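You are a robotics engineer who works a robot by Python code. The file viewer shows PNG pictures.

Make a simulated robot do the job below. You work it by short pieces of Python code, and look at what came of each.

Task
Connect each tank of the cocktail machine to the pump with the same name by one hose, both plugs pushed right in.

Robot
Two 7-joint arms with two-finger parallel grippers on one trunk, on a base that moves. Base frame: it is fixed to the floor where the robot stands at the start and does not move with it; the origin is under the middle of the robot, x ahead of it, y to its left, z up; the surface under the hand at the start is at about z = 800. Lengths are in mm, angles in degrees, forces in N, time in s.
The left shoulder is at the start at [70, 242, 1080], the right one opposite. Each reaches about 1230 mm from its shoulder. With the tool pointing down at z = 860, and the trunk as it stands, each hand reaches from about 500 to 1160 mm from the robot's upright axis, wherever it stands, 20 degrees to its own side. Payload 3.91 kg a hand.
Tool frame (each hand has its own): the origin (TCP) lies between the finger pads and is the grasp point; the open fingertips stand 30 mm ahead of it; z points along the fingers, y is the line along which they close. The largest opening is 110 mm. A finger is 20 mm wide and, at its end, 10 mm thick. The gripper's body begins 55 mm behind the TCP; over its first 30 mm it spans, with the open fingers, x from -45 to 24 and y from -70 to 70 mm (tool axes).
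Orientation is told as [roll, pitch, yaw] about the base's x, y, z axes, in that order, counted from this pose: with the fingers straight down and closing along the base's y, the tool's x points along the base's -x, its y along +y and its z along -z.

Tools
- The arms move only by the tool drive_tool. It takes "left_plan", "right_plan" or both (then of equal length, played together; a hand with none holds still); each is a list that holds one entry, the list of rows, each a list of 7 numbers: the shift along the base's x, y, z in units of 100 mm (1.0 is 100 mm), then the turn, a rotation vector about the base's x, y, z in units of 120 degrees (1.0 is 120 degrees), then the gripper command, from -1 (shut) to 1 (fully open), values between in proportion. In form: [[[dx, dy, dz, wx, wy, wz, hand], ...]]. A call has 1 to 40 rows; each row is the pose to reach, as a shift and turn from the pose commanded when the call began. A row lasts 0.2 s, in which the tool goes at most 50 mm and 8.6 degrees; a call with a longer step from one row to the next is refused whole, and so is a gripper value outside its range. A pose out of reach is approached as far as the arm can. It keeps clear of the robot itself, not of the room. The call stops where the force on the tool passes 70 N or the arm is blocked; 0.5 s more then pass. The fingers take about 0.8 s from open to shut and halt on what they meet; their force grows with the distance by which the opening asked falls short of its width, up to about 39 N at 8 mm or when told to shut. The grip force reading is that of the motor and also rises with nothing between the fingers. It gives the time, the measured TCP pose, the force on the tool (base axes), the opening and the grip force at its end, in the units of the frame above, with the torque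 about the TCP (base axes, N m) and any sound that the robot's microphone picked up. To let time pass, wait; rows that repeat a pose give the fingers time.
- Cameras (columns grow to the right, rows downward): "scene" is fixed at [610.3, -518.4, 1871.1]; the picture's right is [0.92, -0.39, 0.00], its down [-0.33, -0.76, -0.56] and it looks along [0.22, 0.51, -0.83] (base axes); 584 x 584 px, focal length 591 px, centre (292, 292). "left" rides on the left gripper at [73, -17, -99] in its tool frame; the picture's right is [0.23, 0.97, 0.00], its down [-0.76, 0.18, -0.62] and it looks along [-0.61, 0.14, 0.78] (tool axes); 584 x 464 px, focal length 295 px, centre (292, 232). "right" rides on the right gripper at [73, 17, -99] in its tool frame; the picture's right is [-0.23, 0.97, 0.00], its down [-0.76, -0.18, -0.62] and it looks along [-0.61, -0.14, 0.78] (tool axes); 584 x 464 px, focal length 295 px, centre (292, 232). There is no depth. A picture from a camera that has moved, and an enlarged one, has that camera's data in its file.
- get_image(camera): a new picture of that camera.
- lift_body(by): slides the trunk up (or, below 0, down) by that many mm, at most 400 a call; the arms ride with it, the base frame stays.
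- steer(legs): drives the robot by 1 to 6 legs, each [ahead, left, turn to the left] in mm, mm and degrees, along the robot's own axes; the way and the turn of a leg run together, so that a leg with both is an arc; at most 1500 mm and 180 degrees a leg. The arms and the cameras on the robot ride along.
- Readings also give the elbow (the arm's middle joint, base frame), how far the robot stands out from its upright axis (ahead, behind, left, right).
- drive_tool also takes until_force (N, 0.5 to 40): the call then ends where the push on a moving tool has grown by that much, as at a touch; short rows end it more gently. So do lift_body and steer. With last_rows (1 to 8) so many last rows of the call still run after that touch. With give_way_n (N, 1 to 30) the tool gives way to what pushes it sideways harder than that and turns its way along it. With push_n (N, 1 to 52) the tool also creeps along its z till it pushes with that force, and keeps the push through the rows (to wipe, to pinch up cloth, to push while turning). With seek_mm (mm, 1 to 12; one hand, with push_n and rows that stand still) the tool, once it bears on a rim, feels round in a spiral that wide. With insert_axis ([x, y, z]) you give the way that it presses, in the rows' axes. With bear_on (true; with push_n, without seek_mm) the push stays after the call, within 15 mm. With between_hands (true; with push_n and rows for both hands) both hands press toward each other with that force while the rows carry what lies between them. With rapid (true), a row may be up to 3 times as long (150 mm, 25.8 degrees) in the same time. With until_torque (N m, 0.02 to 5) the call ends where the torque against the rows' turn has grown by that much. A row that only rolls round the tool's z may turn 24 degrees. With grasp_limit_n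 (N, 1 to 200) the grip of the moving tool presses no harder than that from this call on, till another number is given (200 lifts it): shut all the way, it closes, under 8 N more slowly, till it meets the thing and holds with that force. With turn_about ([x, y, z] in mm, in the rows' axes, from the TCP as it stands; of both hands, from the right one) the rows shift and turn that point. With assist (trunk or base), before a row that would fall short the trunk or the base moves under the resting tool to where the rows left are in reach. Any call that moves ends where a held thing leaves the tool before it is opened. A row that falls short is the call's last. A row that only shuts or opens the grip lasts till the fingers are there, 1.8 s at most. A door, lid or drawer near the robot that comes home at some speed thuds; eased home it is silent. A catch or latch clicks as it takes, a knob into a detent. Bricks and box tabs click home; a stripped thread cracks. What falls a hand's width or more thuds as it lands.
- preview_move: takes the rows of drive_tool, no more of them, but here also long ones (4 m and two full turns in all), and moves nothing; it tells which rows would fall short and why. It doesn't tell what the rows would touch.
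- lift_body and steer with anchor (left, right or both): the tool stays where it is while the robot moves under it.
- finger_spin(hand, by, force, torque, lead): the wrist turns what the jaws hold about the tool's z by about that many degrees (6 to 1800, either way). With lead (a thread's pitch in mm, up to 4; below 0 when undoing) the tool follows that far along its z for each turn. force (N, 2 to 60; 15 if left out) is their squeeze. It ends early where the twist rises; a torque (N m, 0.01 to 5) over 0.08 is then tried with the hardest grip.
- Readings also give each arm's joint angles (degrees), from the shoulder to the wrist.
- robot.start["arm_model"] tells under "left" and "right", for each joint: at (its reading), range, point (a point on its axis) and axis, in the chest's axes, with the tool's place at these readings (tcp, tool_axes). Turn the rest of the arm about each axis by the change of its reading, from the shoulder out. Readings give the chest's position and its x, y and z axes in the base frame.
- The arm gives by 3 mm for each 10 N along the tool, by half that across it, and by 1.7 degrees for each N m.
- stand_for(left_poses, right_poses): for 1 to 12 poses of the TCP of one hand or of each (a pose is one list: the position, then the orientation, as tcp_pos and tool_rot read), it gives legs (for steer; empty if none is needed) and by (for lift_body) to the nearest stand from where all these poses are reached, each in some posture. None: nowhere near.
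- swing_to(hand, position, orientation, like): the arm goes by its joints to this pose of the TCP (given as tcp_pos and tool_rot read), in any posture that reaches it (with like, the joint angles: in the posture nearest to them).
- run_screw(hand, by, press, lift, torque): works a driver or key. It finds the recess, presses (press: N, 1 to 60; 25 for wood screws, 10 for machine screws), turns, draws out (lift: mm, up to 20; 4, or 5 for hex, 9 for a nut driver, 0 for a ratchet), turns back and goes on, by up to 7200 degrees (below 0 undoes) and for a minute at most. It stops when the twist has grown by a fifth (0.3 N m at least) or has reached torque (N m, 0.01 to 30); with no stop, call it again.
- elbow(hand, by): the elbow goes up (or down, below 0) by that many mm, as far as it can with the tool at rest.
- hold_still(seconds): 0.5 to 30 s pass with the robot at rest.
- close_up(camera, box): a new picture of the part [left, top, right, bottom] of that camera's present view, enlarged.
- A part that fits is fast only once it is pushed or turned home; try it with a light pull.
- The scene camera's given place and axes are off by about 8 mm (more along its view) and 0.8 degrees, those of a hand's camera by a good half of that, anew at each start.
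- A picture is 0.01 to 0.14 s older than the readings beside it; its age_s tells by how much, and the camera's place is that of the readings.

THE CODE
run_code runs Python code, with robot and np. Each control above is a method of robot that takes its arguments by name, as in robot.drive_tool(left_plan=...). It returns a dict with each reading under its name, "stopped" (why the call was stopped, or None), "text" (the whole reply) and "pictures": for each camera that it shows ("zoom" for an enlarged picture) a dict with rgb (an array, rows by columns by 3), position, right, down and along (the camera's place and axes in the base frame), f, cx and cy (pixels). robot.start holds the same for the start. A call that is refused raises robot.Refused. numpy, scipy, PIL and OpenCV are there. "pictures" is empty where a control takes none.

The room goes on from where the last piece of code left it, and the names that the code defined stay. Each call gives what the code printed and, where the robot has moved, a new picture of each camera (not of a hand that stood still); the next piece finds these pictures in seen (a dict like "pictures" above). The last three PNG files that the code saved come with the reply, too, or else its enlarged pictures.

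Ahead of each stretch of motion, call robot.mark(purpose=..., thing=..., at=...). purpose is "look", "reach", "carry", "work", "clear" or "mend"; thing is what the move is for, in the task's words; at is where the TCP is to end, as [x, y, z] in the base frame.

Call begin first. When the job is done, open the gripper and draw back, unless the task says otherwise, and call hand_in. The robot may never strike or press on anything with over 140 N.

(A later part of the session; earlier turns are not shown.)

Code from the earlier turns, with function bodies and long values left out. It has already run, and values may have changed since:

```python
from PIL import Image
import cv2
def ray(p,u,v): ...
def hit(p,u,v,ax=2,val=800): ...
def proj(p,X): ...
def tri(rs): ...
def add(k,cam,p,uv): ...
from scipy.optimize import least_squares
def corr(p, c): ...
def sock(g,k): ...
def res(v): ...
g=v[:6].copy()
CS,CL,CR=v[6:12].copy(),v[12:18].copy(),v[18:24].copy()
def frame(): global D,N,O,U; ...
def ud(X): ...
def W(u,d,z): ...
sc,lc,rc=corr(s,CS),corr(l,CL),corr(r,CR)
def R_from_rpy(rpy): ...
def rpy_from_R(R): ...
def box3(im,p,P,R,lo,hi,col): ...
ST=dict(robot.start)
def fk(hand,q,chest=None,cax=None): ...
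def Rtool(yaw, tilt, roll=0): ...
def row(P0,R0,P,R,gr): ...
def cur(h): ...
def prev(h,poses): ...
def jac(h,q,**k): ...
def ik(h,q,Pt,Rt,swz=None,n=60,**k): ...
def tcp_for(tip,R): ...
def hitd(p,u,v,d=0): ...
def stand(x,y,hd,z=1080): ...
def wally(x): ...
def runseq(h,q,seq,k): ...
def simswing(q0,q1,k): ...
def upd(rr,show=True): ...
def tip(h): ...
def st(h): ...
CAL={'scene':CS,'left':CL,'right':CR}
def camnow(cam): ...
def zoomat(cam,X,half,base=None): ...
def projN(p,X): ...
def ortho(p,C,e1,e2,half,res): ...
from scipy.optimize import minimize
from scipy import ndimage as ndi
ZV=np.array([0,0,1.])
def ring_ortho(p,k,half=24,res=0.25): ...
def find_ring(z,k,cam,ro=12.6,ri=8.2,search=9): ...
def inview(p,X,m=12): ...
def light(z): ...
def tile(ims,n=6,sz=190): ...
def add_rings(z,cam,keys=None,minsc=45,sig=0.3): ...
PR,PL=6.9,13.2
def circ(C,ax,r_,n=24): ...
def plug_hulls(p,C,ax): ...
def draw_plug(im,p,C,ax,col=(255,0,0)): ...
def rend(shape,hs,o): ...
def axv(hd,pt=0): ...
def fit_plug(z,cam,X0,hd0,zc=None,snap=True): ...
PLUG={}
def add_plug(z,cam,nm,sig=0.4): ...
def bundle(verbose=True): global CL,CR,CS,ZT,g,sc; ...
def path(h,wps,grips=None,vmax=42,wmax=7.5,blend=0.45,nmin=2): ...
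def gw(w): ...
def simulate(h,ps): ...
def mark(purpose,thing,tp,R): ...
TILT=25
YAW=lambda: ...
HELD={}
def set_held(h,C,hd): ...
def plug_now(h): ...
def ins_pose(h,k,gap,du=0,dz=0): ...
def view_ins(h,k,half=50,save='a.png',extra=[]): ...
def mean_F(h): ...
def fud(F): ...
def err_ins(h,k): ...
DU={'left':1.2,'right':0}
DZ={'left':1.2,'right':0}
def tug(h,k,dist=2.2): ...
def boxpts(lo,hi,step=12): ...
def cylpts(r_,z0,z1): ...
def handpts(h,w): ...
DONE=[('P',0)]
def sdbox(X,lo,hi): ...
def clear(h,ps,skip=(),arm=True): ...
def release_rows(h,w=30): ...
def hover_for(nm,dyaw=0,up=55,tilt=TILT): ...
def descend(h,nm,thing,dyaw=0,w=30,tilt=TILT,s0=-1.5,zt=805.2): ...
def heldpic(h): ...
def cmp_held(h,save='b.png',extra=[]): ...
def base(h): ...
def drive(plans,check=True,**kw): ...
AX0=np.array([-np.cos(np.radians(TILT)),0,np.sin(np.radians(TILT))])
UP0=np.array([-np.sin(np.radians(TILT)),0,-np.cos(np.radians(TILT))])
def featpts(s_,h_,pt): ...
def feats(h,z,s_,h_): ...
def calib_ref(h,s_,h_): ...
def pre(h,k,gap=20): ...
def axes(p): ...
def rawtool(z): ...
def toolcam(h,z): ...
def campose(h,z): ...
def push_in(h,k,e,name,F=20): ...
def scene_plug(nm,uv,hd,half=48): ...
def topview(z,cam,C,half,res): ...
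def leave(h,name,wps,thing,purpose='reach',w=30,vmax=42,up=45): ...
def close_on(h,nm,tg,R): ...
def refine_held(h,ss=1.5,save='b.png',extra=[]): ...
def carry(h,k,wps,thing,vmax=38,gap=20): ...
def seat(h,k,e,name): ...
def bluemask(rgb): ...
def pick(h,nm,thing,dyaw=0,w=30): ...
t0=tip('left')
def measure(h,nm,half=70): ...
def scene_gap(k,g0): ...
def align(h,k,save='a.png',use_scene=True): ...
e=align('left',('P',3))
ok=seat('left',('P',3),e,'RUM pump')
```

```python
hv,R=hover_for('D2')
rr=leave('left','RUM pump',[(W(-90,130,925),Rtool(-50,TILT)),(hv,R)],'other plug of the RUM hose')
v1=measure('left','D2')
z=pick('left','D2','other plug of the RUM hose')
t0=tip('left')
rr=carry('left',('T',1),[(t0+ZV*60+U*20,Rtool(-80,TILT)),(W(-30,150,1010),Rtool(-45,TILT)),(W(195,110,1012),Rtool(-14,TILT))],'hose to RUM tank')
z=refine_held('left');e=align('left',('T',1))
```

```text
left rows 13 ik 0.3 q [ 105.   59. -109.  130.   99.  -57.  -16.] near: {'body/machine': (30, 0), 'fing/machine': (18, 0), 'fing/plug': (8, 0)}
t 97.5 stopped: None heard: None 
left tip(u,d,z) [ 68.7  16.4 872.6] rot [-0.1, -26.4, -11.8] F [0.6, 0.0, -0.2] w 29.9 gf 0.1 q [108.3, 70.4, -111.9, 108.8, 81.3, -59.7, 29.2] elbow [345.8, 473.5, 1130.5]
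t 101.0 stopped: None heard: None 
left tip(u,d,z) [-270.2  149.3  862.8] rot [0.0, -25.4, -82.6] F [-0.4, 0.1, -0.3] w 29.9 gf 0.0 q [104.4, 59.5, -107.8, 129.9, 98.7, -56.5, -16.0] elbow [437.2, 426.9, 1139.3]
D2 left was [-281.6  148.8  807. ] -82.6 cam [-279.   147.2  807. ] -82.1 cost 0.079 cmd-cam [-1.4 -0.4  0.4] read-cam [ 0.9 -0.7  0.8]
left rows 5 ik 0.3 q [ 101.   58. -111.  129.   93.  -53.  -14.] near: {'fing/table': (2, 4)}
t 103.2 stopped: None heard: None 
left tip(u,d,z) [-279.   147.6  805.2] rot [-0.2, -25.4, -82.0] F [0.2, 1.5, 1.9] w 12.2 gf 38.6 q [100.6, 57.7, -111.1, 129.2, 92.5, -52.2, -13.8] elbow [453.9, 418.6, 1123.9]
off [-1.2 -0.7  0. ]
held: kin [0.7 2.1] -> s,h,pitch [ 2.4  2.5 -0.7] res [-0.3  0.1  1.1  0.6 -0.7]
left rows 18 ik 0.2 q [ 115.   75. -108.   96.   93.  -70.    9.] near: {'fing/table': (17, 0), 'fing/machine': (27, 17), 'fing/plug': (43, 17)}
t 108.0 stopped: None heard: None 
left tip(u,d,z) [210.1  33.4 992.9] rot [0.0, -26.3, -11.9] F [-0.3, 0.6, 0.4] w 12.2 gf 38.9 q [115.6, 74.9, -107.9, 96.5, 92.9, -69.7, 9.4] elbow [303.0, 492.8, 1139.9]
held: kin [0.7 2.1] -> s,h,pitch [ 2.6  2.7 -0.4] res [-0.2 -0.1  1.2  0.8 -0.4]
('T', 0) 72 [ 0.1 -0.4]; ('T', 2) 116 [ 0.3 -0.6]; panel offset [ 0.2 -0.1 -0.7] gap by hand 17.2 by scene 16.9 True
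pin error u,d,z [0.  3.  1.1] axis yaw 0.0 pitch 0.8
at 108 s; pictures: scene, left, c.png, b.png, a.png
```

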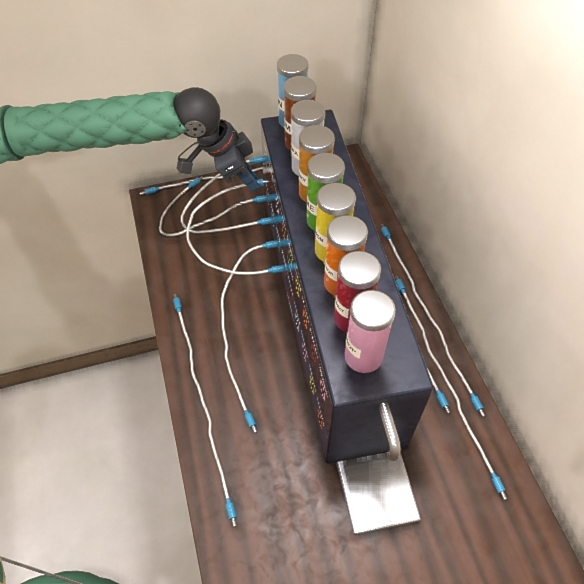

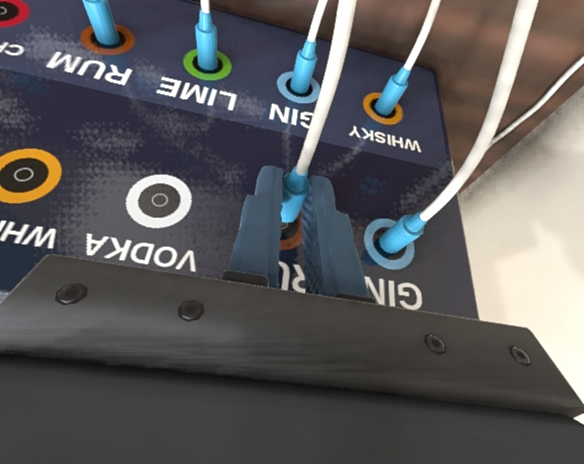

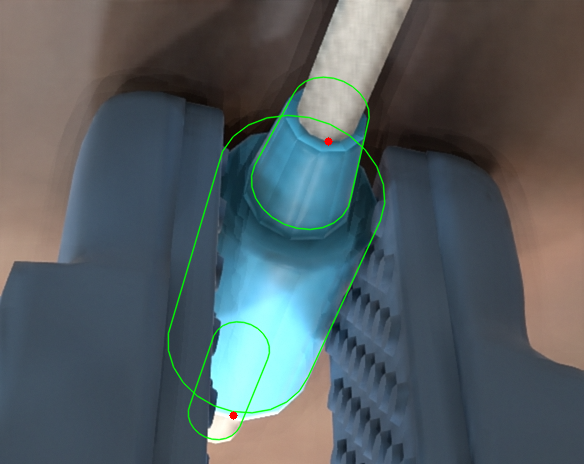

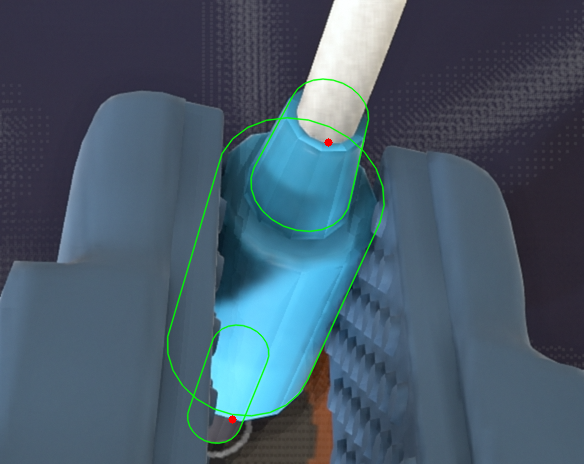

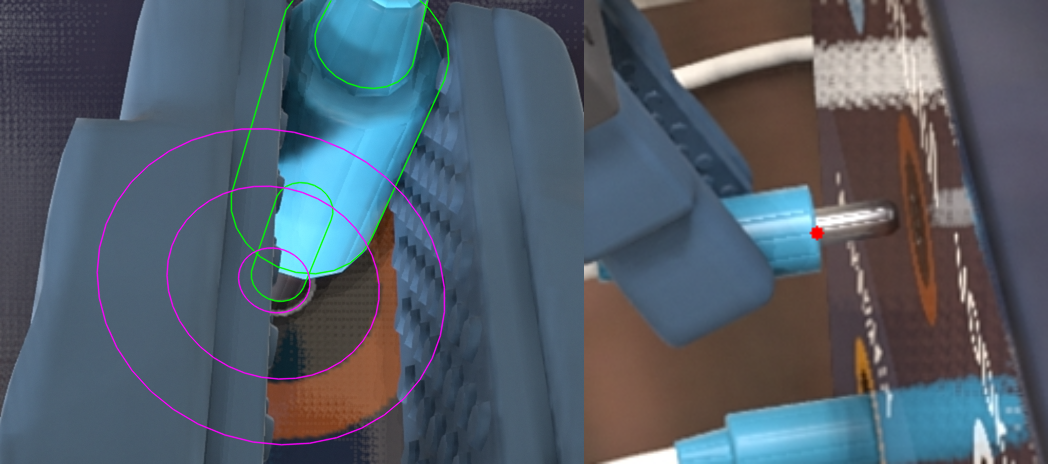

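```python
e[2]+=0.3
ok=seat('left',('T',1),e,'RUM tank')
a_,b_=scene_plug('C1',(194,184),35);Image.fromarray(np.hstack([cv2.resize(a_,(584,584)),b_])).save('b.png')
# wall corner from an earlier left picture (seated at GIN tank) and the scene picture
R_=R_from_rpy([0.1,-25.0,-12.2]);P_=tcp_for(W(280.1,11.7,992.9),R_);q=toolcam('left',dict(f=295,cx=292,cy=232))
pw=dict(position=P_+R_@q['position'],right=R_@q['right'],down=R_@q['down'],along=R_@q['along'],f=295,cx=292,cy=232)
def vline(r1,r2):
    (o1,d1),(o2,d2)=r1,r2;t=np.linalg.solve(np.c_[d1[:2],-d2[:2]],(o2-o1)[:2]);return o1+t[0]*d1
for a in [(378,0),(363,140)]:
    for b in [(399,225),(400,295)]:
        X=vline(ray(sc,*a),ray(pw,*b));print(X,ud(X),'model wall y',wally(X[0]))
print('table corner',hit(pw,394,211,val=800),hit(sc,357,144,val=800),'front',hit(sc,130,190,val=800))
z=robot.close_up(camera='scene',box=[0,300,170,470])['pictures']['zoom'];Image.fromarray(z['rgb']).save('a.png');ZB=z
z=robot.close_up(camera='scene',box=[320,90,420,190])['pictures']['zoom'];Image.fromarray(z['rgb']).save('c.png');ZC=z
```

```text
t 111.0 stopped: stopped in row 11 (left hand): the force on the tool changed by as much as was asked; the  heard: snap 
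left tip(u,d,z) [210.   15.8 991.2] rot [-0.3, -25.7, -11.6] F [-4.6, 3.8, 2.7] w 12.1 gf 38.9 q [114.3, 72.8, -107.2, 94.1, 93.2, -69.8, 9.4] elbow [321.3, 486.5, 1145.7]
front face vs socket [ 0.3 -0.   0.8] F [2.8 5.3 2.7]
t 111.7 stopped: None heard: None 
left tip(u,d,z) [210.1  15.8 990.9] rot [0.4, -26.2, -12.0] F [2.4, 5.1, 0.5] w 12.1 gf 39.0 q [114.4, 73.2, -107.2, 94.8, 92.4, -69.3, 9.6] elbow [319.5, 483.1, 1143.1]
tug: force [ 4.8 -1.1  2. ] gap [0.4 0.1 0.7]
SEATED ('T', 1)
C1 [431.4 163.9 807. ] 26.8 0.048
[1275.3  572.1 1180.3] [ 527.3 -300.2 1180.3] model wall y 568.1189621578724
[1269.3  562.1 1186.7] [ 516.3 -296.3 1186.7] model wall y 568.868167113015
[1282.1  574.5  782.8] [ 531.1 -306.3  782.8] model wall y 567.2873485642464
[1275.9  564.4  792.9] [ 519.8 -302.3  792.9] model wall y 568.0547330806934
table corner [1227.3  548.7  800. ] [1249.3  549.3  800. ] front [643.1 621.3 800. ]
at 112 s; pictures: scene, left, b.png, a.png, c.png
```

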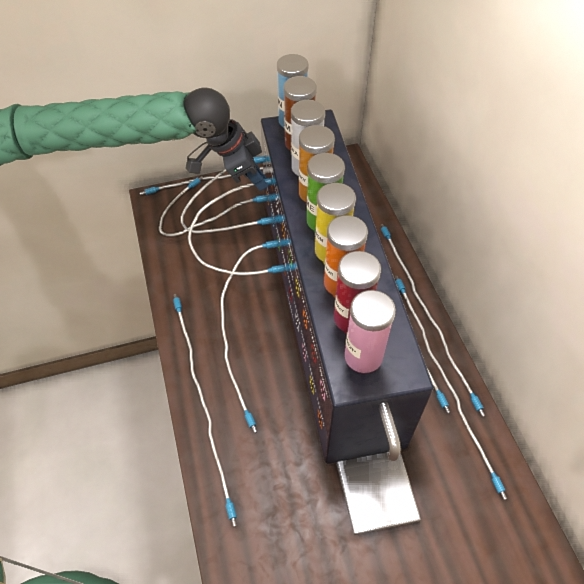

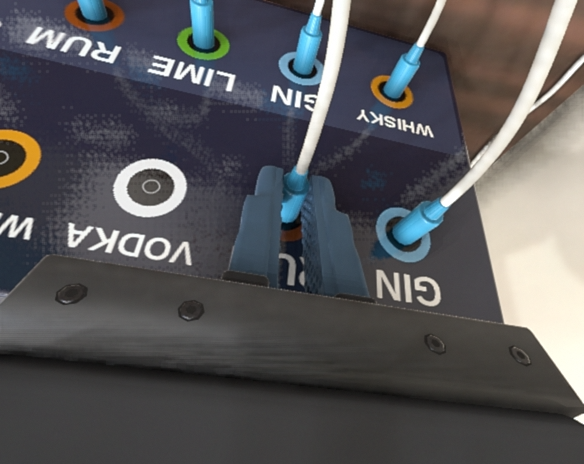

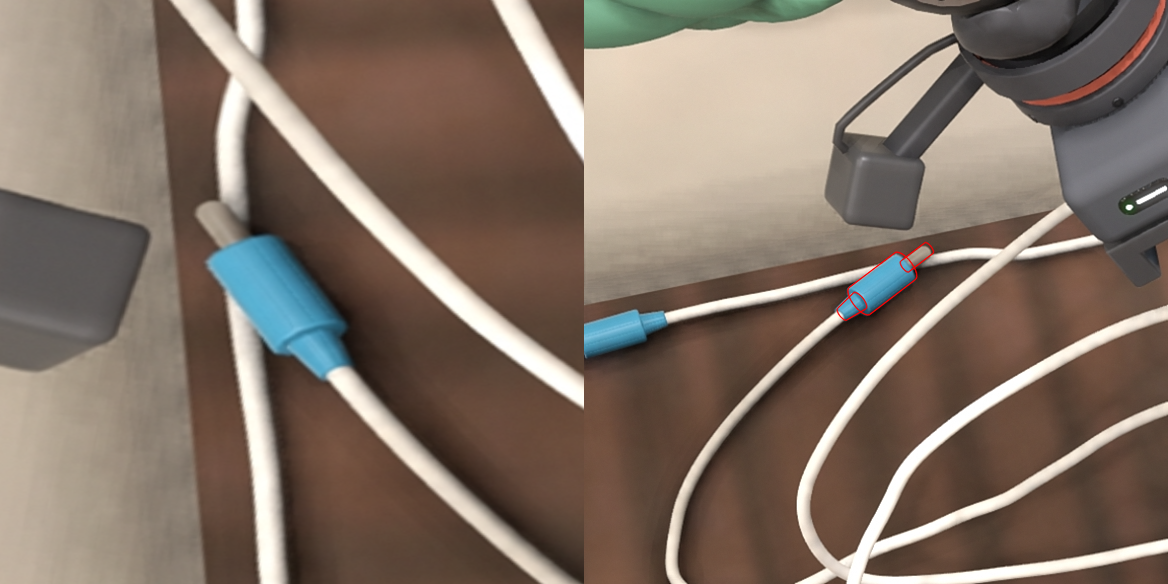

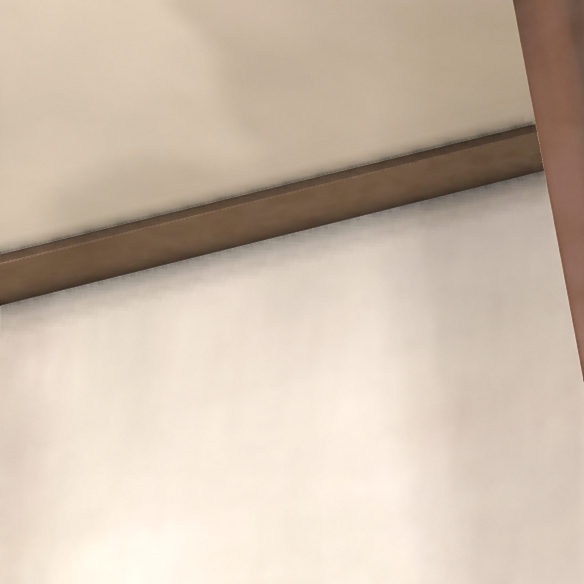

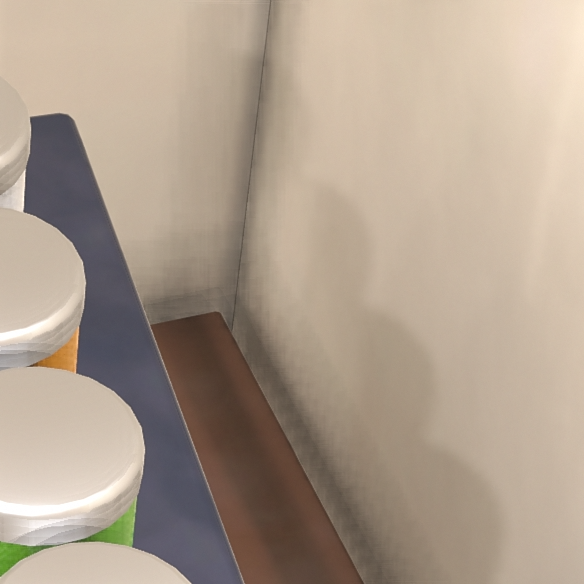

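```python
ZS_C1=zoomat('scene',PLUG['C1'][0],48)
hv,R=hover_for('C1',up=60);hv=hv-axv(PLUG['C1'][1])*8
rr=leave('left','RUM tank',[(W(380,130,1045),Rtool(10,TILT)),(hv+ZV*50,R),(hv,R)],'other plug of the WHISKY hose',w=26)
z=zoomat('left',PLUG['C1'][0],70);Image.fromarray(z['rgb']).save('a.png');ZH_C1=z
```

```text
left rows 12 ik 0.2 q [ 113.   88. -113.   92.   77.  -68.   33.] near: {'fing/machine': (17, 0), 'fing/tanks': (42, 0), 'fing/plug': (6, 0), 'body/lwall': (28, 11), 'fing/lwall': (39, 11)}
t 113.8 stopped: None heard: None 
left tip(u,d,z) [209.3  17.3 992.1] rot [-0.2, -26.0, -12.0] F [-0.6, 0.0, -0.7] w 29.9 gf 0.1 q [114.2, 73.2, -107.0, 94.6, 93.2, -69.4, 9.1] elbow [317.7, 484.7, 1144.4]
t 116.5 stopped: None heard: None 
left tip(u,d,z) [418.6 180.3 866. ] rot [0.2, -25.0, 26.5] F [-0.3, -0.7, -0.1] w 26.5 gf 0.1 q [104.7, 88.5, -105.5, 92.5, 76.5, -67.4, 33.4] elbow [189.4, 516.3, 1080.3]
at 117 s; pictures: scene, left, a.png
```

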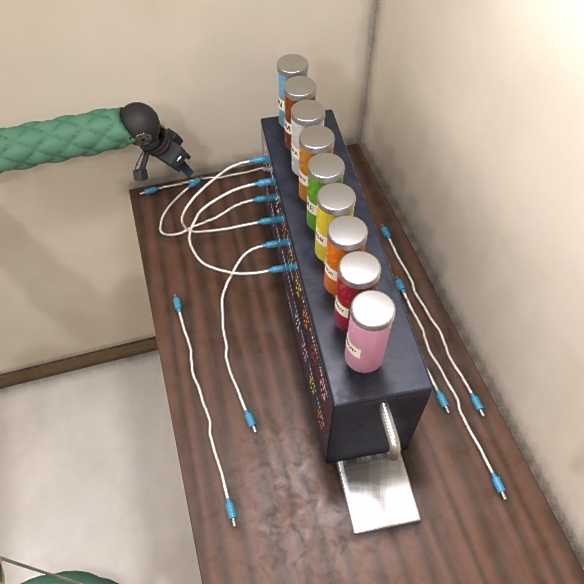

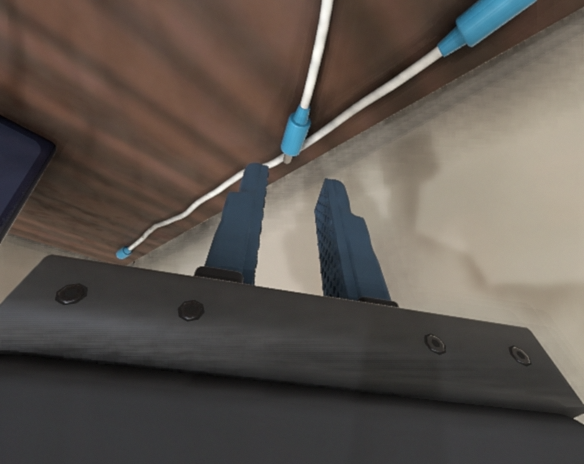

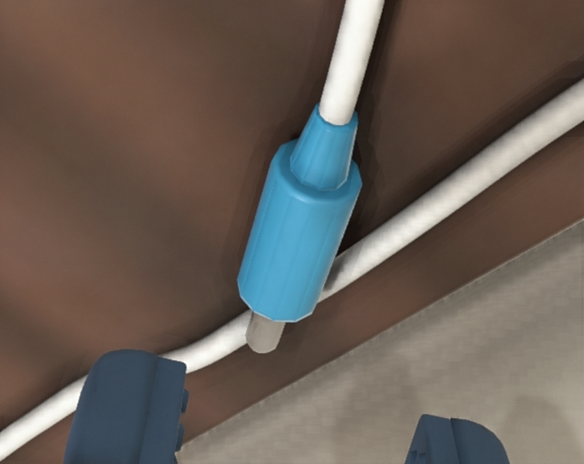

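```python
def fit3d(views,C0,hd0,pt0=0,zprior=None):
    data=[]
    for z,cam in views:
        p=corr(z,CAL[cam]);M=ndi.binary_closing(bluemask(z['rgb']),iterations=2);lab,n=ndi.label(M);uv=proj(p,C0)
        cs=[(np.hypot(*(np.array(ndi.center_of_mass(lab==i))[::-1]-uv)),i) for i in range(1,n+1) if (lab==i).sum()>300]
        m=(lab==min(cs)[1]).astype(np.float32);white=(z['rgb'].min(2)>150)&(np.ptp(z['rgb'],axis=2)<45)
        data.append((p,cv2.GaussianBlur(m,(0,0),1),1-ndi.binary_dilation(white,iterations=1)*1.0))
    def cost(v):
        c=0
        for p,m,w_ in data:
            hs=plug_hulls(p,v[:3],axv(v[3]*4,v[4]*4));a=rend(m.shape,hs[:2],np.zeros(2,np.float32));c+=(((cv2.GaussianBlur(a,(0,0),1)-m)*w_)**2).sum()/m.sum()
        return c
    v0=np.r_[C0,hd0/4,pt0/4]
    for _ in range(2):
        so=minimize(cost,v0,method='Nelder-Mead',options=dict(initial_simplex=np.vstack([v0,v0+np.eye(5)*1.5]),xatol=0.03,fatol=1e-4));v0=so.x
    ims=[]
    for (z,cam),(p,m,w_) in zip(views,data):
        im=z['rgb'].copy();draw_plug(im,p,v0[:3],axv(v0[3]*4,v0[4]*4));ims.append(im[:464])
    return v0[:3],v0[3]*4,v0[4]*4,so.fun,np.hstack(ims)
zs=zoomat('scene',PLUG['C1'][0],48)
C,hd,pt,cst,im=fit3d([(ZH_C1,'left'),(zs,'scene')],PLUG['C1'][0],27);print(ud(C),hd,pt,cst);Image.fromarray(im).save('a.png')
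v1=measure('left','C1')
C,hd=PLUG['C1'];a=axv(hd);ll=np.cross(ZV,a);p=corr(ZH_C1,CAL['left'])
for uv in [(580,100),(450,187),(340,272),(235,335),(170,363)]:
    X=hit(p,*uv,val=802.5);print('hose s,l',round((X-C)@a,1),round((X-C)@ll,1),ud(X))
for uv in [(584,218),(350,347)]:
    X=hit(p,*uv,val=800);print('edge s,l',round((X-C)@a,1),round((X-C)@ll,1),ud(X))
```

```text
[432.  164.1 806.3] 25.503340663950997 -0.4269635924605995 0.0933177976659734
C1 left was [431.4 163.9 807. ] 26.8 cam [431.9 164.  807. ] 25.1 cost 0.076 cmd-cam [-0.7 -0.2  1. ] read-cam [-1.3 -0.3  0.2]
hose s,l -31.8 32.3 [438.4 209.1 802.5]
hose s,l -11.8 20.6 [441.1 186.1 802.5]
hose s,l 10.6 9.6 [445.8 161.5 802.5]
hose s,l 31.6 -4.0 [447.6 136.5 802.5]
hose s,l 43.3 -14.1 [446.5 121.2 802.5]
edge s,l -10.4 43.2 [460.  198.5 800. ]
edge s,l 30.6 17.0 [463.7 150.  800. ]
at 117 s; pictures: a.png
```

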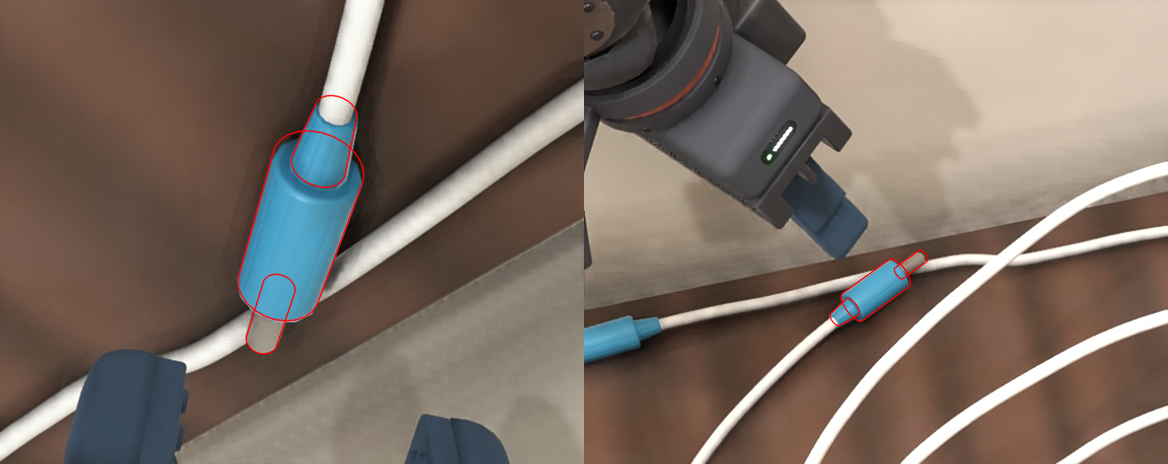

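```python
def pick_sweep(h,nm,thing,l0,l1,w=24,dyaw=0):
    C,hd=PLUG[nm];a=axv(hd+dyaw);ll=np.cross(ZV,a);R=Rtool(hd+dyaw,TILT)
    t1=C-a*0.5+ll*l0;t1[2]=810.7;t2=t1+ll*(l1-l0);tg=t2-a*0.5;tg[2]=805.2
    mark('reach',thing,tg,R);n=max(2,int(abs(l1-l0)/4))
    ps=path(h,[(t1+ZV*15,R),(t1,R)],[gw(w)]*2,vmax=22)+[(tcp_for(t1+(t2-t1)*f,R),R,gw(w)) for f in np.linspace(0,1,n+1)]+[(tcp_for((t2+tg)/2,R),R,gw(w))]
    best=clear(h,ps);bad={k_:v_ for k_,v_ in best.items() if v_[0]<5 and k_!=('fing','table')}
    if bad: raise RuntimeError(bad)
    P=tcp_for(tg,R);drive({h:ps+[(P,R,gw(w)),(P,R,gw(w)),(P,R,-1),(P,R,-1)]});print('off',ud(tip(h))-ud(tg))
    Pc,Rc=campose(h,camnow(h));t_=(tip(h)+(Pc+Rc[:,2]*30)+tg)/3
    s_=(C-t_)@a;h_=806.7-t_[2];HELD[h]=dict(c=np.array([0,0,30.])+AX0*s_+UP0*h_,ax=AX0.copy())
    return refine_held(h,ss=2.5,save='c.png')
z=pick_sweep('left','C1','other plug of the WHISKY hose',-1.5,-14)
```

```text
left rows 10 ik 0.3 q [ 101.   85. -109.   89.   77.  -61.   33.] near: {'body/lwall': (16, 3), 'fing/lwall': (29, 3), 'fing/table': (4, 9)}
t 119.7 stopped: None heard: None 
left tip(u,d,z) [418.5 156.4 804.9] rot [0.3, -25.0, 25.1] F [-0.7, -0.2, 0.2] w 12.6 gf 38.8 q [99.0, 85.5, -106.8, 89.6, 76.6, -60.4, 33.6] elbow [217.9, 513.2, 1075.7]
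off [-1.4 -0.2 -0.3]
held: kin [1.1 2.2] -> s,h,pitch [ 4.9  2.5 -0.8] res [-0.3  0.2  1.5  0.4 -0.8]
at 120 s; pictures: scene, left, c.png
```

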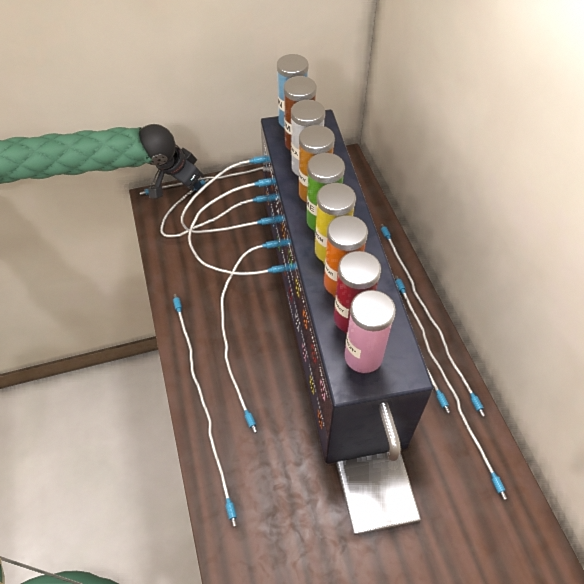

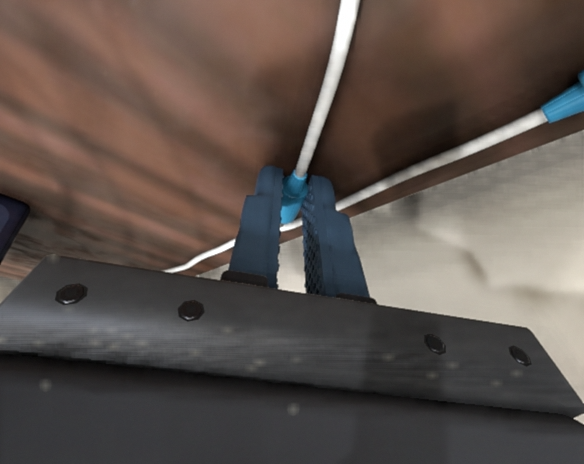

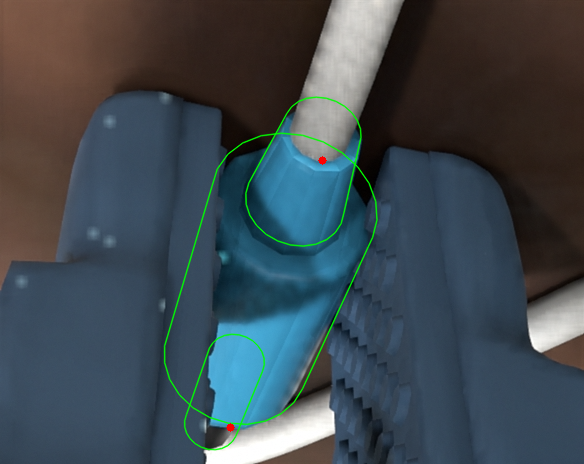

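```python
t0=tip('left')
rr=carry('left',('T',3),[(t0+ZV*90-U*15,Rtool(22,TILT)),(W(330,170,1040),Rtool(5,TILT)),(W(170,140,1060),Rtool(-8,TILT)),(W(75,105,1015),Rtool(-12,TILT))],'hose to WHISKY tank',vmax=34)
z=refine_held('left',ss=2.5);e=align('left',('T',3))
```

```text
left rows 19 ik 0.2 q [108.  72. -98. 109.  87. -74.  26.] near: {'body/lwall': (31, 0), 'fing/table': (15, 0), 'fing/machine': (29, 18)}
t 124.1 stopped: None heard: None 
left tip(u,d,z) [ 68.5  38.7 993.7] rot [0.3, -26.2, -12.3] F [0.1, -0.4, -0.1] w 12.5 gf 39.2 q [109.1, 72.4, -98.9, 109.8, 86.7, -73.0, 26.3] elbow [332.0, 481.9, 1136.6]
held: kin [1.1 2.2] -> s,h,pitch [ 4.6  2.6 -0.2] res [-0.1 -0.   1.4  0.6 -0.2]
('T', 2) 136 [-0.7  0.1]; ('T', 4) 80 [ 0.2 -0.1]; panel offset [-0.1 -1.  -0.5] gap by hand 21.9 by scene 20.0 True
pin error u,d,z [-2.   6.3  1.5] axis yaw -0.1 pitch 0.8
at 124 s; pictures: scene, left, b.png, a.png
```

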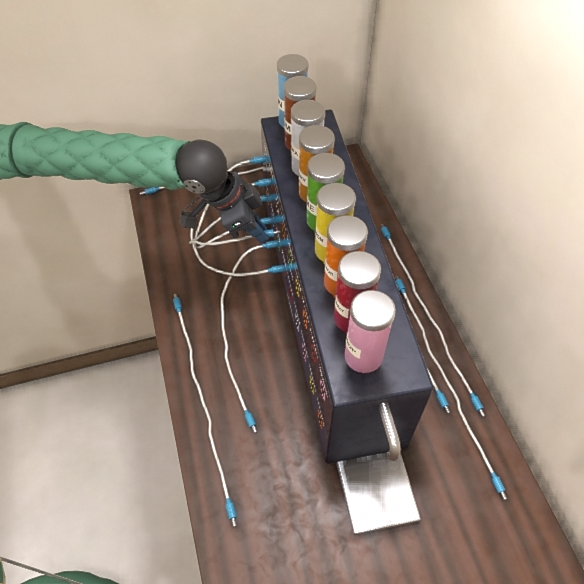

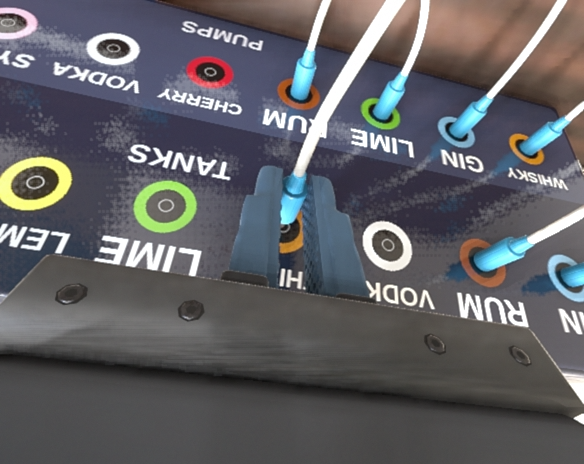

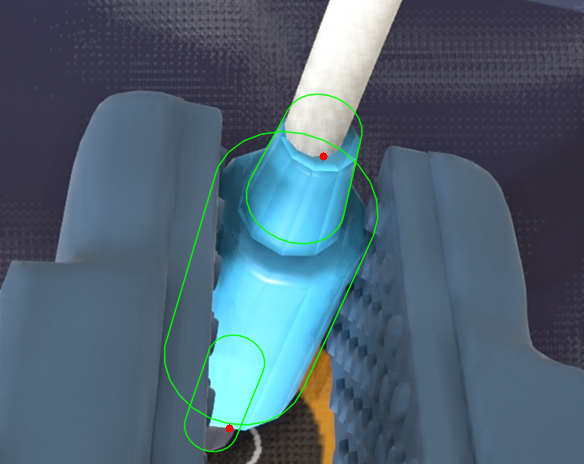

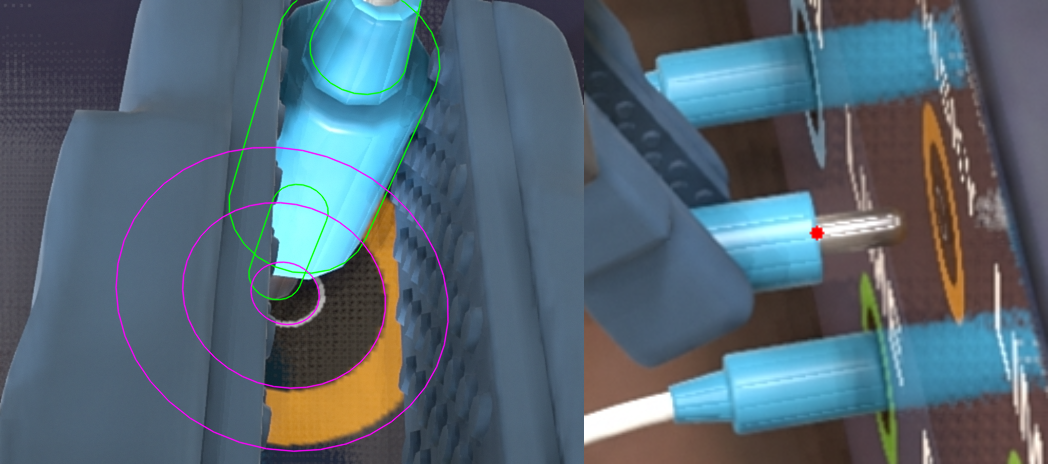

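```python
ok=seat('left',('T',3),e,'WHISKY tank')
if ok:
    a_,b_=scene_plug('E1',(177,303),85)
    hv,R=hover_for('E1')
    rr=leave('left','WHISKY tank',[(W(20,170,1030),Rtool(30,TILT)),(hv+ZV*50-U*15,Rtool(78,TILT)),(hv,R)],'hose for CHERRY')
    v1=measure('left','E1');Image.fromarray(v1).save('a.png')
```

```text
t 126.9 stopped: stopped in row 11 (left hand): the force on the tool changed by as much as was asked; the  heard: snap 
left tip(u,d,z) [ 70.3  18.2 991.3] rot [0.0, -25.6, -12.2] F [-4.9, 0.0, 2.2] w 12.5 gf 38.5 q [108.7, 70.4, -99.5, 107.0, 87.2, -72.5, 25.5] elbow [345.3, 472.9, 1138.4]
front face vs socket [0.3 0.4 0.9] F [-1.   4.8  2.2]
t 127.5 stopped: None heard: None 
left tip(u,d,z) [ 70.2  18.3 991.1] rot [0.1, -26.0, -12.2] F [2.5, 0.7, 1.8] w 12.5 gf 38.8 q [108.7, 70.6, -99.4, 107.4, 86.8, -72.1, 25.8] elbow [344.4, 475.2, 1138.0]
tug: force [ 1.4 -1.   2.4] gap [0.2 0.5 0.8]
SEATED ('T', 3)
E1 [ 68.7 238.8 807. ] 85.1 0.052
left rows 17 ik 0.3 q [ 106.   77. -108.  129.   74. -104.  135.] near: {'fing/machine': (19, 0), 'fing/tanks': (44, 0), 'fing/plug': (8, 0)}
t 128.1 stopped: None heard: None 
left tip(u,d,z) [ 70.2  19.2 989.4] rot [0.1, -26.0, -12.1] F [0.2, 0.1, 0.1] w 30.7 gf 0.0 q [108.6, 70.6, -99.4, 107.5, 86.8, -72.1, 25.9] elbow [345.2, 476.6, 1136.3]
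t 132.5 stopped: None heard: None 
left tip(u,d,z) [ 59.9 235.5 865. ] rot [0.3, -25.3, 84.8] F [-0.8, -0.4, 0.6] w 30.7 gf 0.0 q [103.4, 76.5, -106.0, 128.5, 72.7, -103.9, 134.9] elbow [297.8, 495.3, 1108.0]
E1 left was [ 68.7 238.8 807. ] 85.1 cam [ 67.4 236.5 807. ] 84.9 cost 0.091 cmd-cam [-1.  -2.5  0.1] read-cam [ 0.8 -0.7  2.1]
at 133 s; pictures: scene, left, a.png
```

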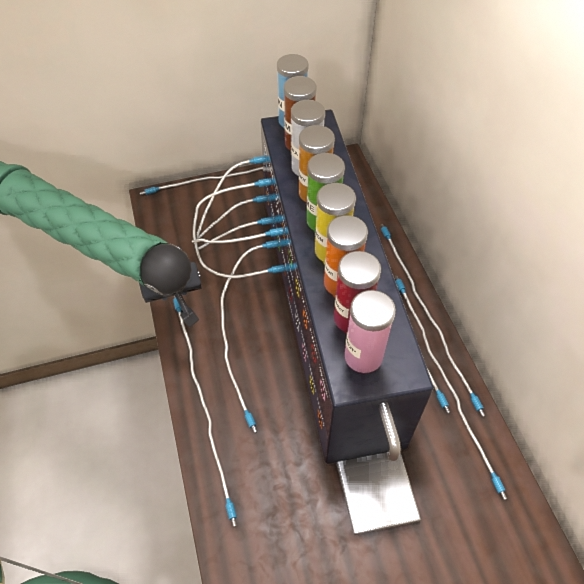

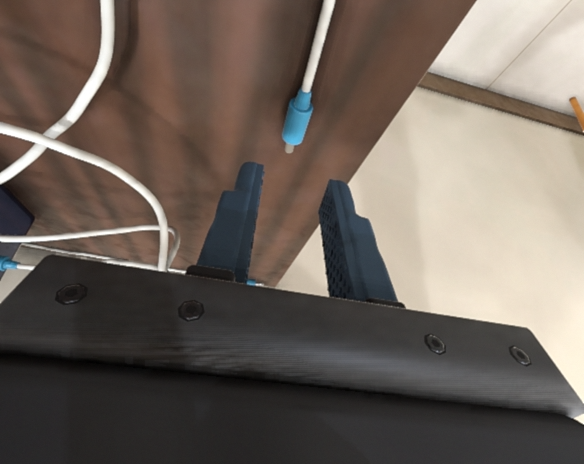

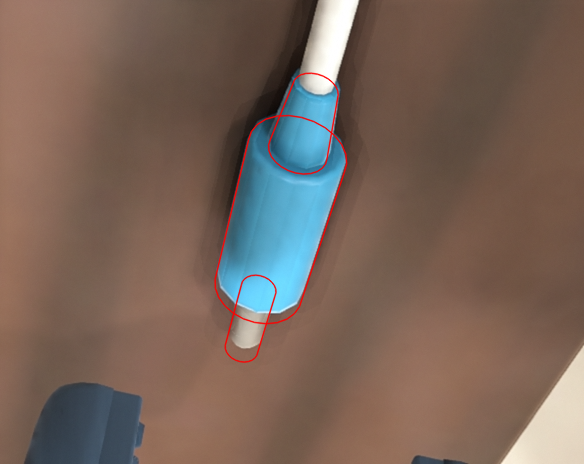

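```python
PLUG['E1']=(PLUG['E1'][0]+axv(PLUG['E1'][1])*1.2,PLUG['E1'][1])
z=pick('left','E1','hose for CHERRY')
t0=tip('left')
rr=carry('left',('P',4),[(t0+ZV*60-U*25,Rtool(82,TILT)),(W(-15,170,900),Rtool(20,TILT)),(W(-5,90,885),Rtool(-10,TILT))],'hose to CHERRY pump',gap=21)
z=refine_held('left');e=align('left',('P',4))
```

```text
left rows 5 ik 0.3 q [  99.   76. -109.  128.   68.  -99.  136.] near: {'fing/table': (2, 4)}
t 134.5 stopped: None heard: None 
left tip(u,d,z) [ 65.5 235.8 803.3] rot [0.2, -25.3, 84.8] F [0.8, -0.5, 1.5] w 12.1 gf 38.9 q [99.3, 76.3, -109.2, 127.4, 67.8, -98.9, 136.1] elbow [299.9, 495.2, 1092.4]
off [-0.5 -0.9 -1.9]
held: kin [1.5 2.8] -> s,h,pitch [ 1.   2.5 -0.5] res [-0.1  0.3 -0.3 -0.5 -0.5]
left rows 18 ik 0.3 q [ 102.   69. -105.  115.   77.  -64.   37.] near: {'fing/table': (13, 0), 'body/plug': (20, 17), 'fing/machine': (26, 17), 'body/machine': (37, 17), 'fing/plug': (43, 17)}
t 138.6 stopped: None heard: None 
left tip(u,d,z) [  0.8  33.7 871.5] rot [0.0, -25.9, -11.8] F [0.2, -1.0, 0.1] w 12.1 gf 39.4 q [102.8, 69.3, -105.4, 115.4, 76.7, -63.6, 37.9] elbow [358.2, 471.6, 1118.4]
held: kin [1.5 2.8] -> s,h,pitch [ 1.   2.6 -0.1] res [ 0.   0.1 -0.4 -0.3 -0.1]
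('P', 3) 46 [-0.4  1. ]; ('P', 5) 115 [0.9 0.9]; panel offset [ 0.4 -1.4  0.2] gap by hand 20.0 by scene 19.6 True
pin error u,d,z [-0.1  5.7 -1.2] axis yaw 0.3 pitch 0.7
at 139 s; pictures: scene, left, c.png, b.png, a.png
```

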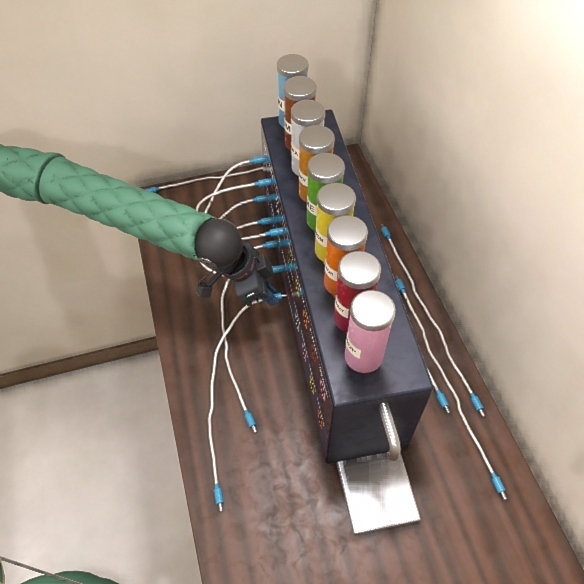

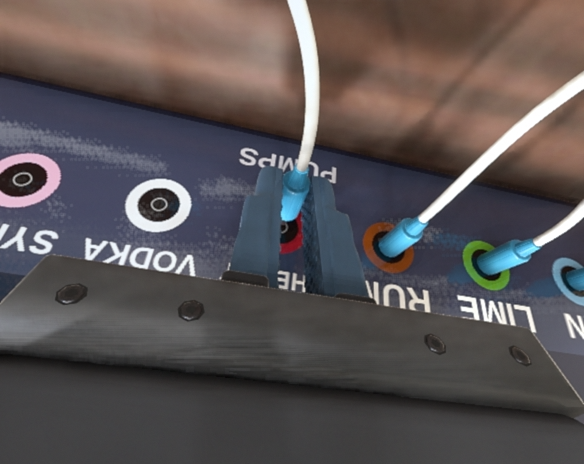

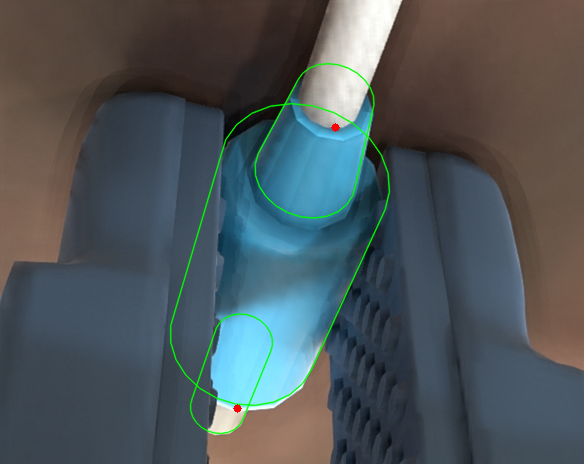

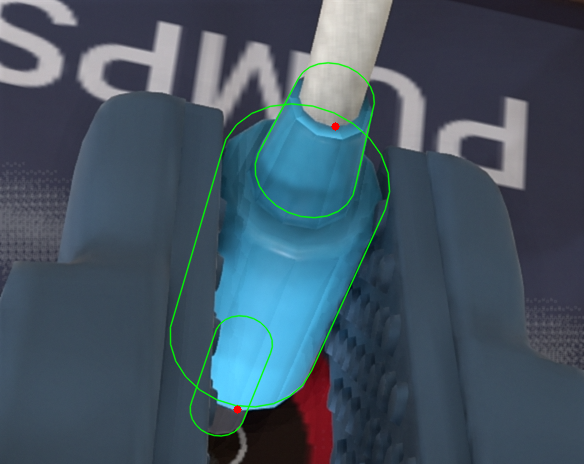

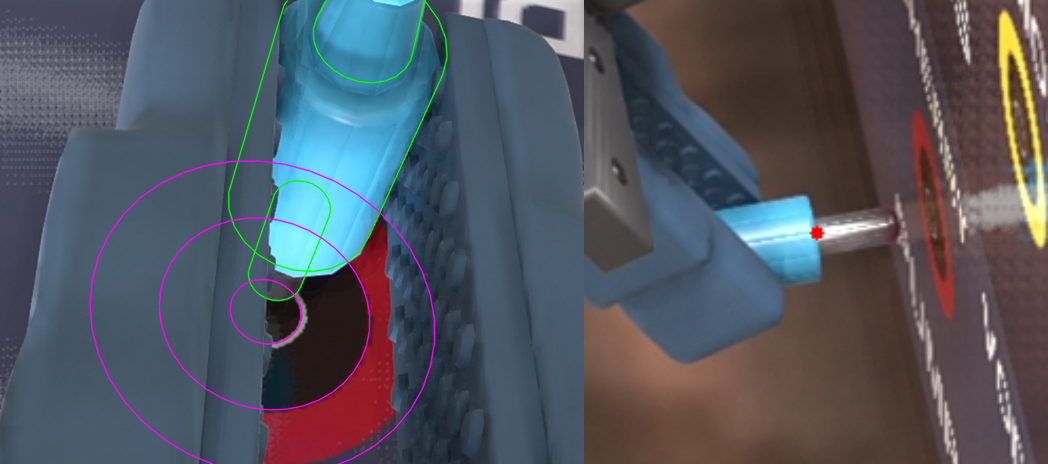

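```python
e[2]+=0.3
ok=seat('left',('P',4),e,'CHERRY pump')
if ok:
    a_,b_=scene_plug('B2',(250,419),-85)
    hv,R=hover_for('B2')
    rr=leave('left','CHERRY pump',[(W(-100,110,925),Rtool(-50,TILT)),(hv,R)],'other plug of the LIME hose')
    v1=measure('left','B2');Image.fromarray(v1).save('a.png')
```

```text
t 142.0 stopped: stopped in row 11 (left hand): the force on the tool changed by as much as was asked; the  heard: snap 
left tip(u,d,z) [  0.6  14.  872.9] rot [-0.4, -24.9, -11.7] F [-5.8, 0.4, -0.1] w 12.1 gf 39.5 q [103.2, 67.1, -106.0, 112.4, 78.6, -63.5, 36.7] elbow [380.1, 463.8, 1124.2]
front face vs socket [ 0.6 -0.1  2.7] F [-0.8  5.8 -0.1]
t 142.7 stopped: None heard: None 
left tip(u,d,z) [  0.7  14.1 872.7] rot [-0.1, -25.3, -12.0] F [-0.7, -2.5, 0.2] w 12.1 gf 38.4 q [103.2, 67.3, -106.0, 112.7, 77.9, -63.2, 36.9] elbow [375.4, 465.2, 1122.5]
tug: force [-2.2  0.9  0.7] gap [ 0.6 -0.1  2.6]
SEATED ('P', 4)
B2 [-229.5  123.4  807. ] -87.9 0.033
left rows 13 ik 0.1 q [ 100.   62. -103.  124.  104.  -62.  -31.] near: {'body/machine': (25, 0), 'body/plug': (10, 0), 'fing/machine': (15, 0), 'fing/plug': (8, 0)}
t 143.5 stopped: None heard: None 
left tip(u,d,z) [  1.4  14.3 871.1] rot [-0.2, -25.3, -11.9] F [0.0, -0.7, -0.4] w 30.2 gf 0.1 q [103.2, 67.3, -106.0, 112.7, 78.0, -63.2, 36.8] elbow [377.6, 463.8, 1123.9]
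t 146.6 stopped: None heard: None 
left tip(u,d,z) [-220.1  127.4  861.8] rot [0.1, -25.8, -88.0] F [0.0, 0.4, -0.5] w 30.2 gf 0.1 q [99.4, 62.6, -102.3, 124.4, 103.7, -61.3, -30.7] elbow [416.4, 441.4, 1114.8]
B2 left was [-229.5  123.4  807. ] -87.9 cam [-228.3  121.5  807. ] -87.4 cost 0.083 cmd-cam [1.1 3.1 1.4] read-cam [-0.   1.9  1.1]
at 147 s; pictures: scene, left, a.png
```

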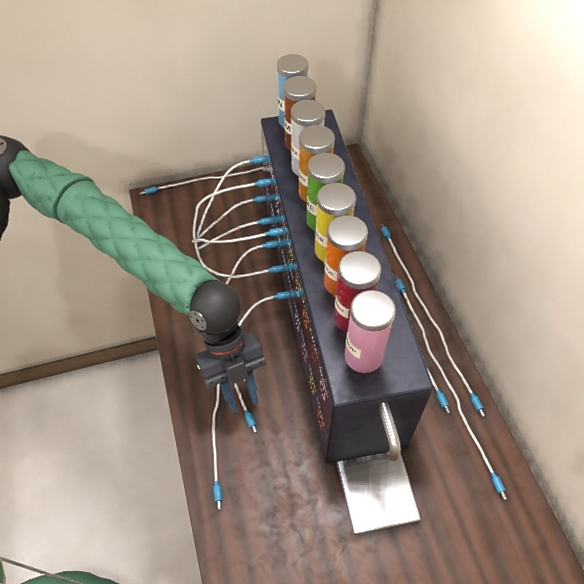

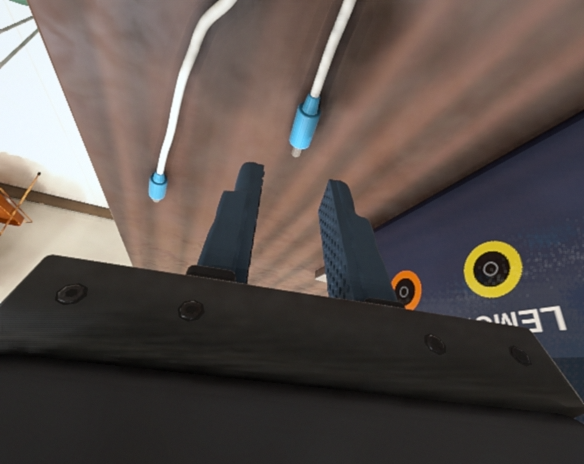

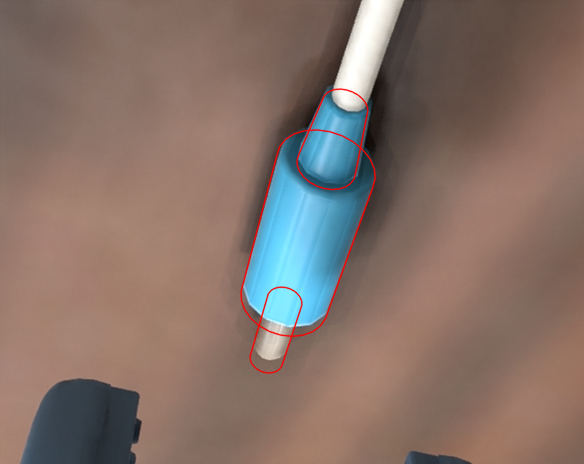

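```python
def tug(h,k):
    P,R=cur(h);f0=fud(ST[h+'_contact_force'])[1];dist=1.5+0.2*max(f0,0)
    rr=drive({h:[(P+D*dist,R,-1)]*3},check=False)
    F=fud(mean_F(h));e=err_ins(h,k);print('tug: force',F,'gap',e);return F,e
PLUG['B2']=(PLUG['B2'][0]+axv(PLUG['B2'][1])*1.2,PLUG['B2'][1])
z=pick('left','B2','other plug of the LIME hose')
t0=tip('left')
rr=carry('left',('T',4),[(t0+ZV*70+U*15,Rtool(-84,TILT)),(W(-120,115,990),Rtool(-50,TILT)),(W(-15,95,1000),Rtool(-15,TILT))],'hose to LIME tank',gap=21,vmax=32)
z=refine_held('left');e=align('left',('T',4))
```

```text
left rows 5 ik 0.3 q [  96.   61. -105.  123.   99.  -58.  -29.] near: {'fing/table': (2, 4)}
t 148.7 stopped: None heard: None 
left tip(u,d,z) [-229.9  120.8  806.1] rot [0.2, -25.3, -87.5] F [0.1, -0.8, 1.1] w 12.6 gf 38.4 q [94.8, 60.8, -104.1, 123.4, 98.0, -57.5, -29.2] elbow [437.5, 431.9, 1094.9]
off [-3.1 -0.6  0.9]
held: kin [-0.7  1.1] -> s,h,pitch [-1.2  0.8 -0.5] res [-0.1  0.3 -0.3 -0.5 -0.5]
left rows 16 ik 0.2 q [ 111.   68. -102.  113.   86.  -73.   34.] near: {'fing/table': (15, 0), 'fing/machine': (24, 15), 'fing/plug': (43, 15)}
t 152.4 stopped: None heard: None 
left tip(u,d,z) [  2.9  31.8 993.1] rot [0.3, -25.8, -12.2] F [-0.2, -0.3, 0.3] w 12.7 gf 38.9 q [111.8, 68.5, -102.3, 113.6, 85.7, -72.4, 34.2] elbow [358.6, 467.0, 1153.8]
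held: kin [-0.7  1.1] -> s,h,pitch [-1.   1.  -0.2] res [-0.   0.1 -0.2 -0.3 -0.2]
('T', 3) 79 [-1.   0.1]; ('T', 5) 126 [0.1 0.3]; panel offset [-0.3 -1.1 -0.3] gap by hand 20.9 by scene 21.9 True
pin error u,d,z [2.3 7.7 0.6] axis yaw -0.0 pitch 0.5
at 152 s; pictures: scene, left, c.png, b.png, a.png
```

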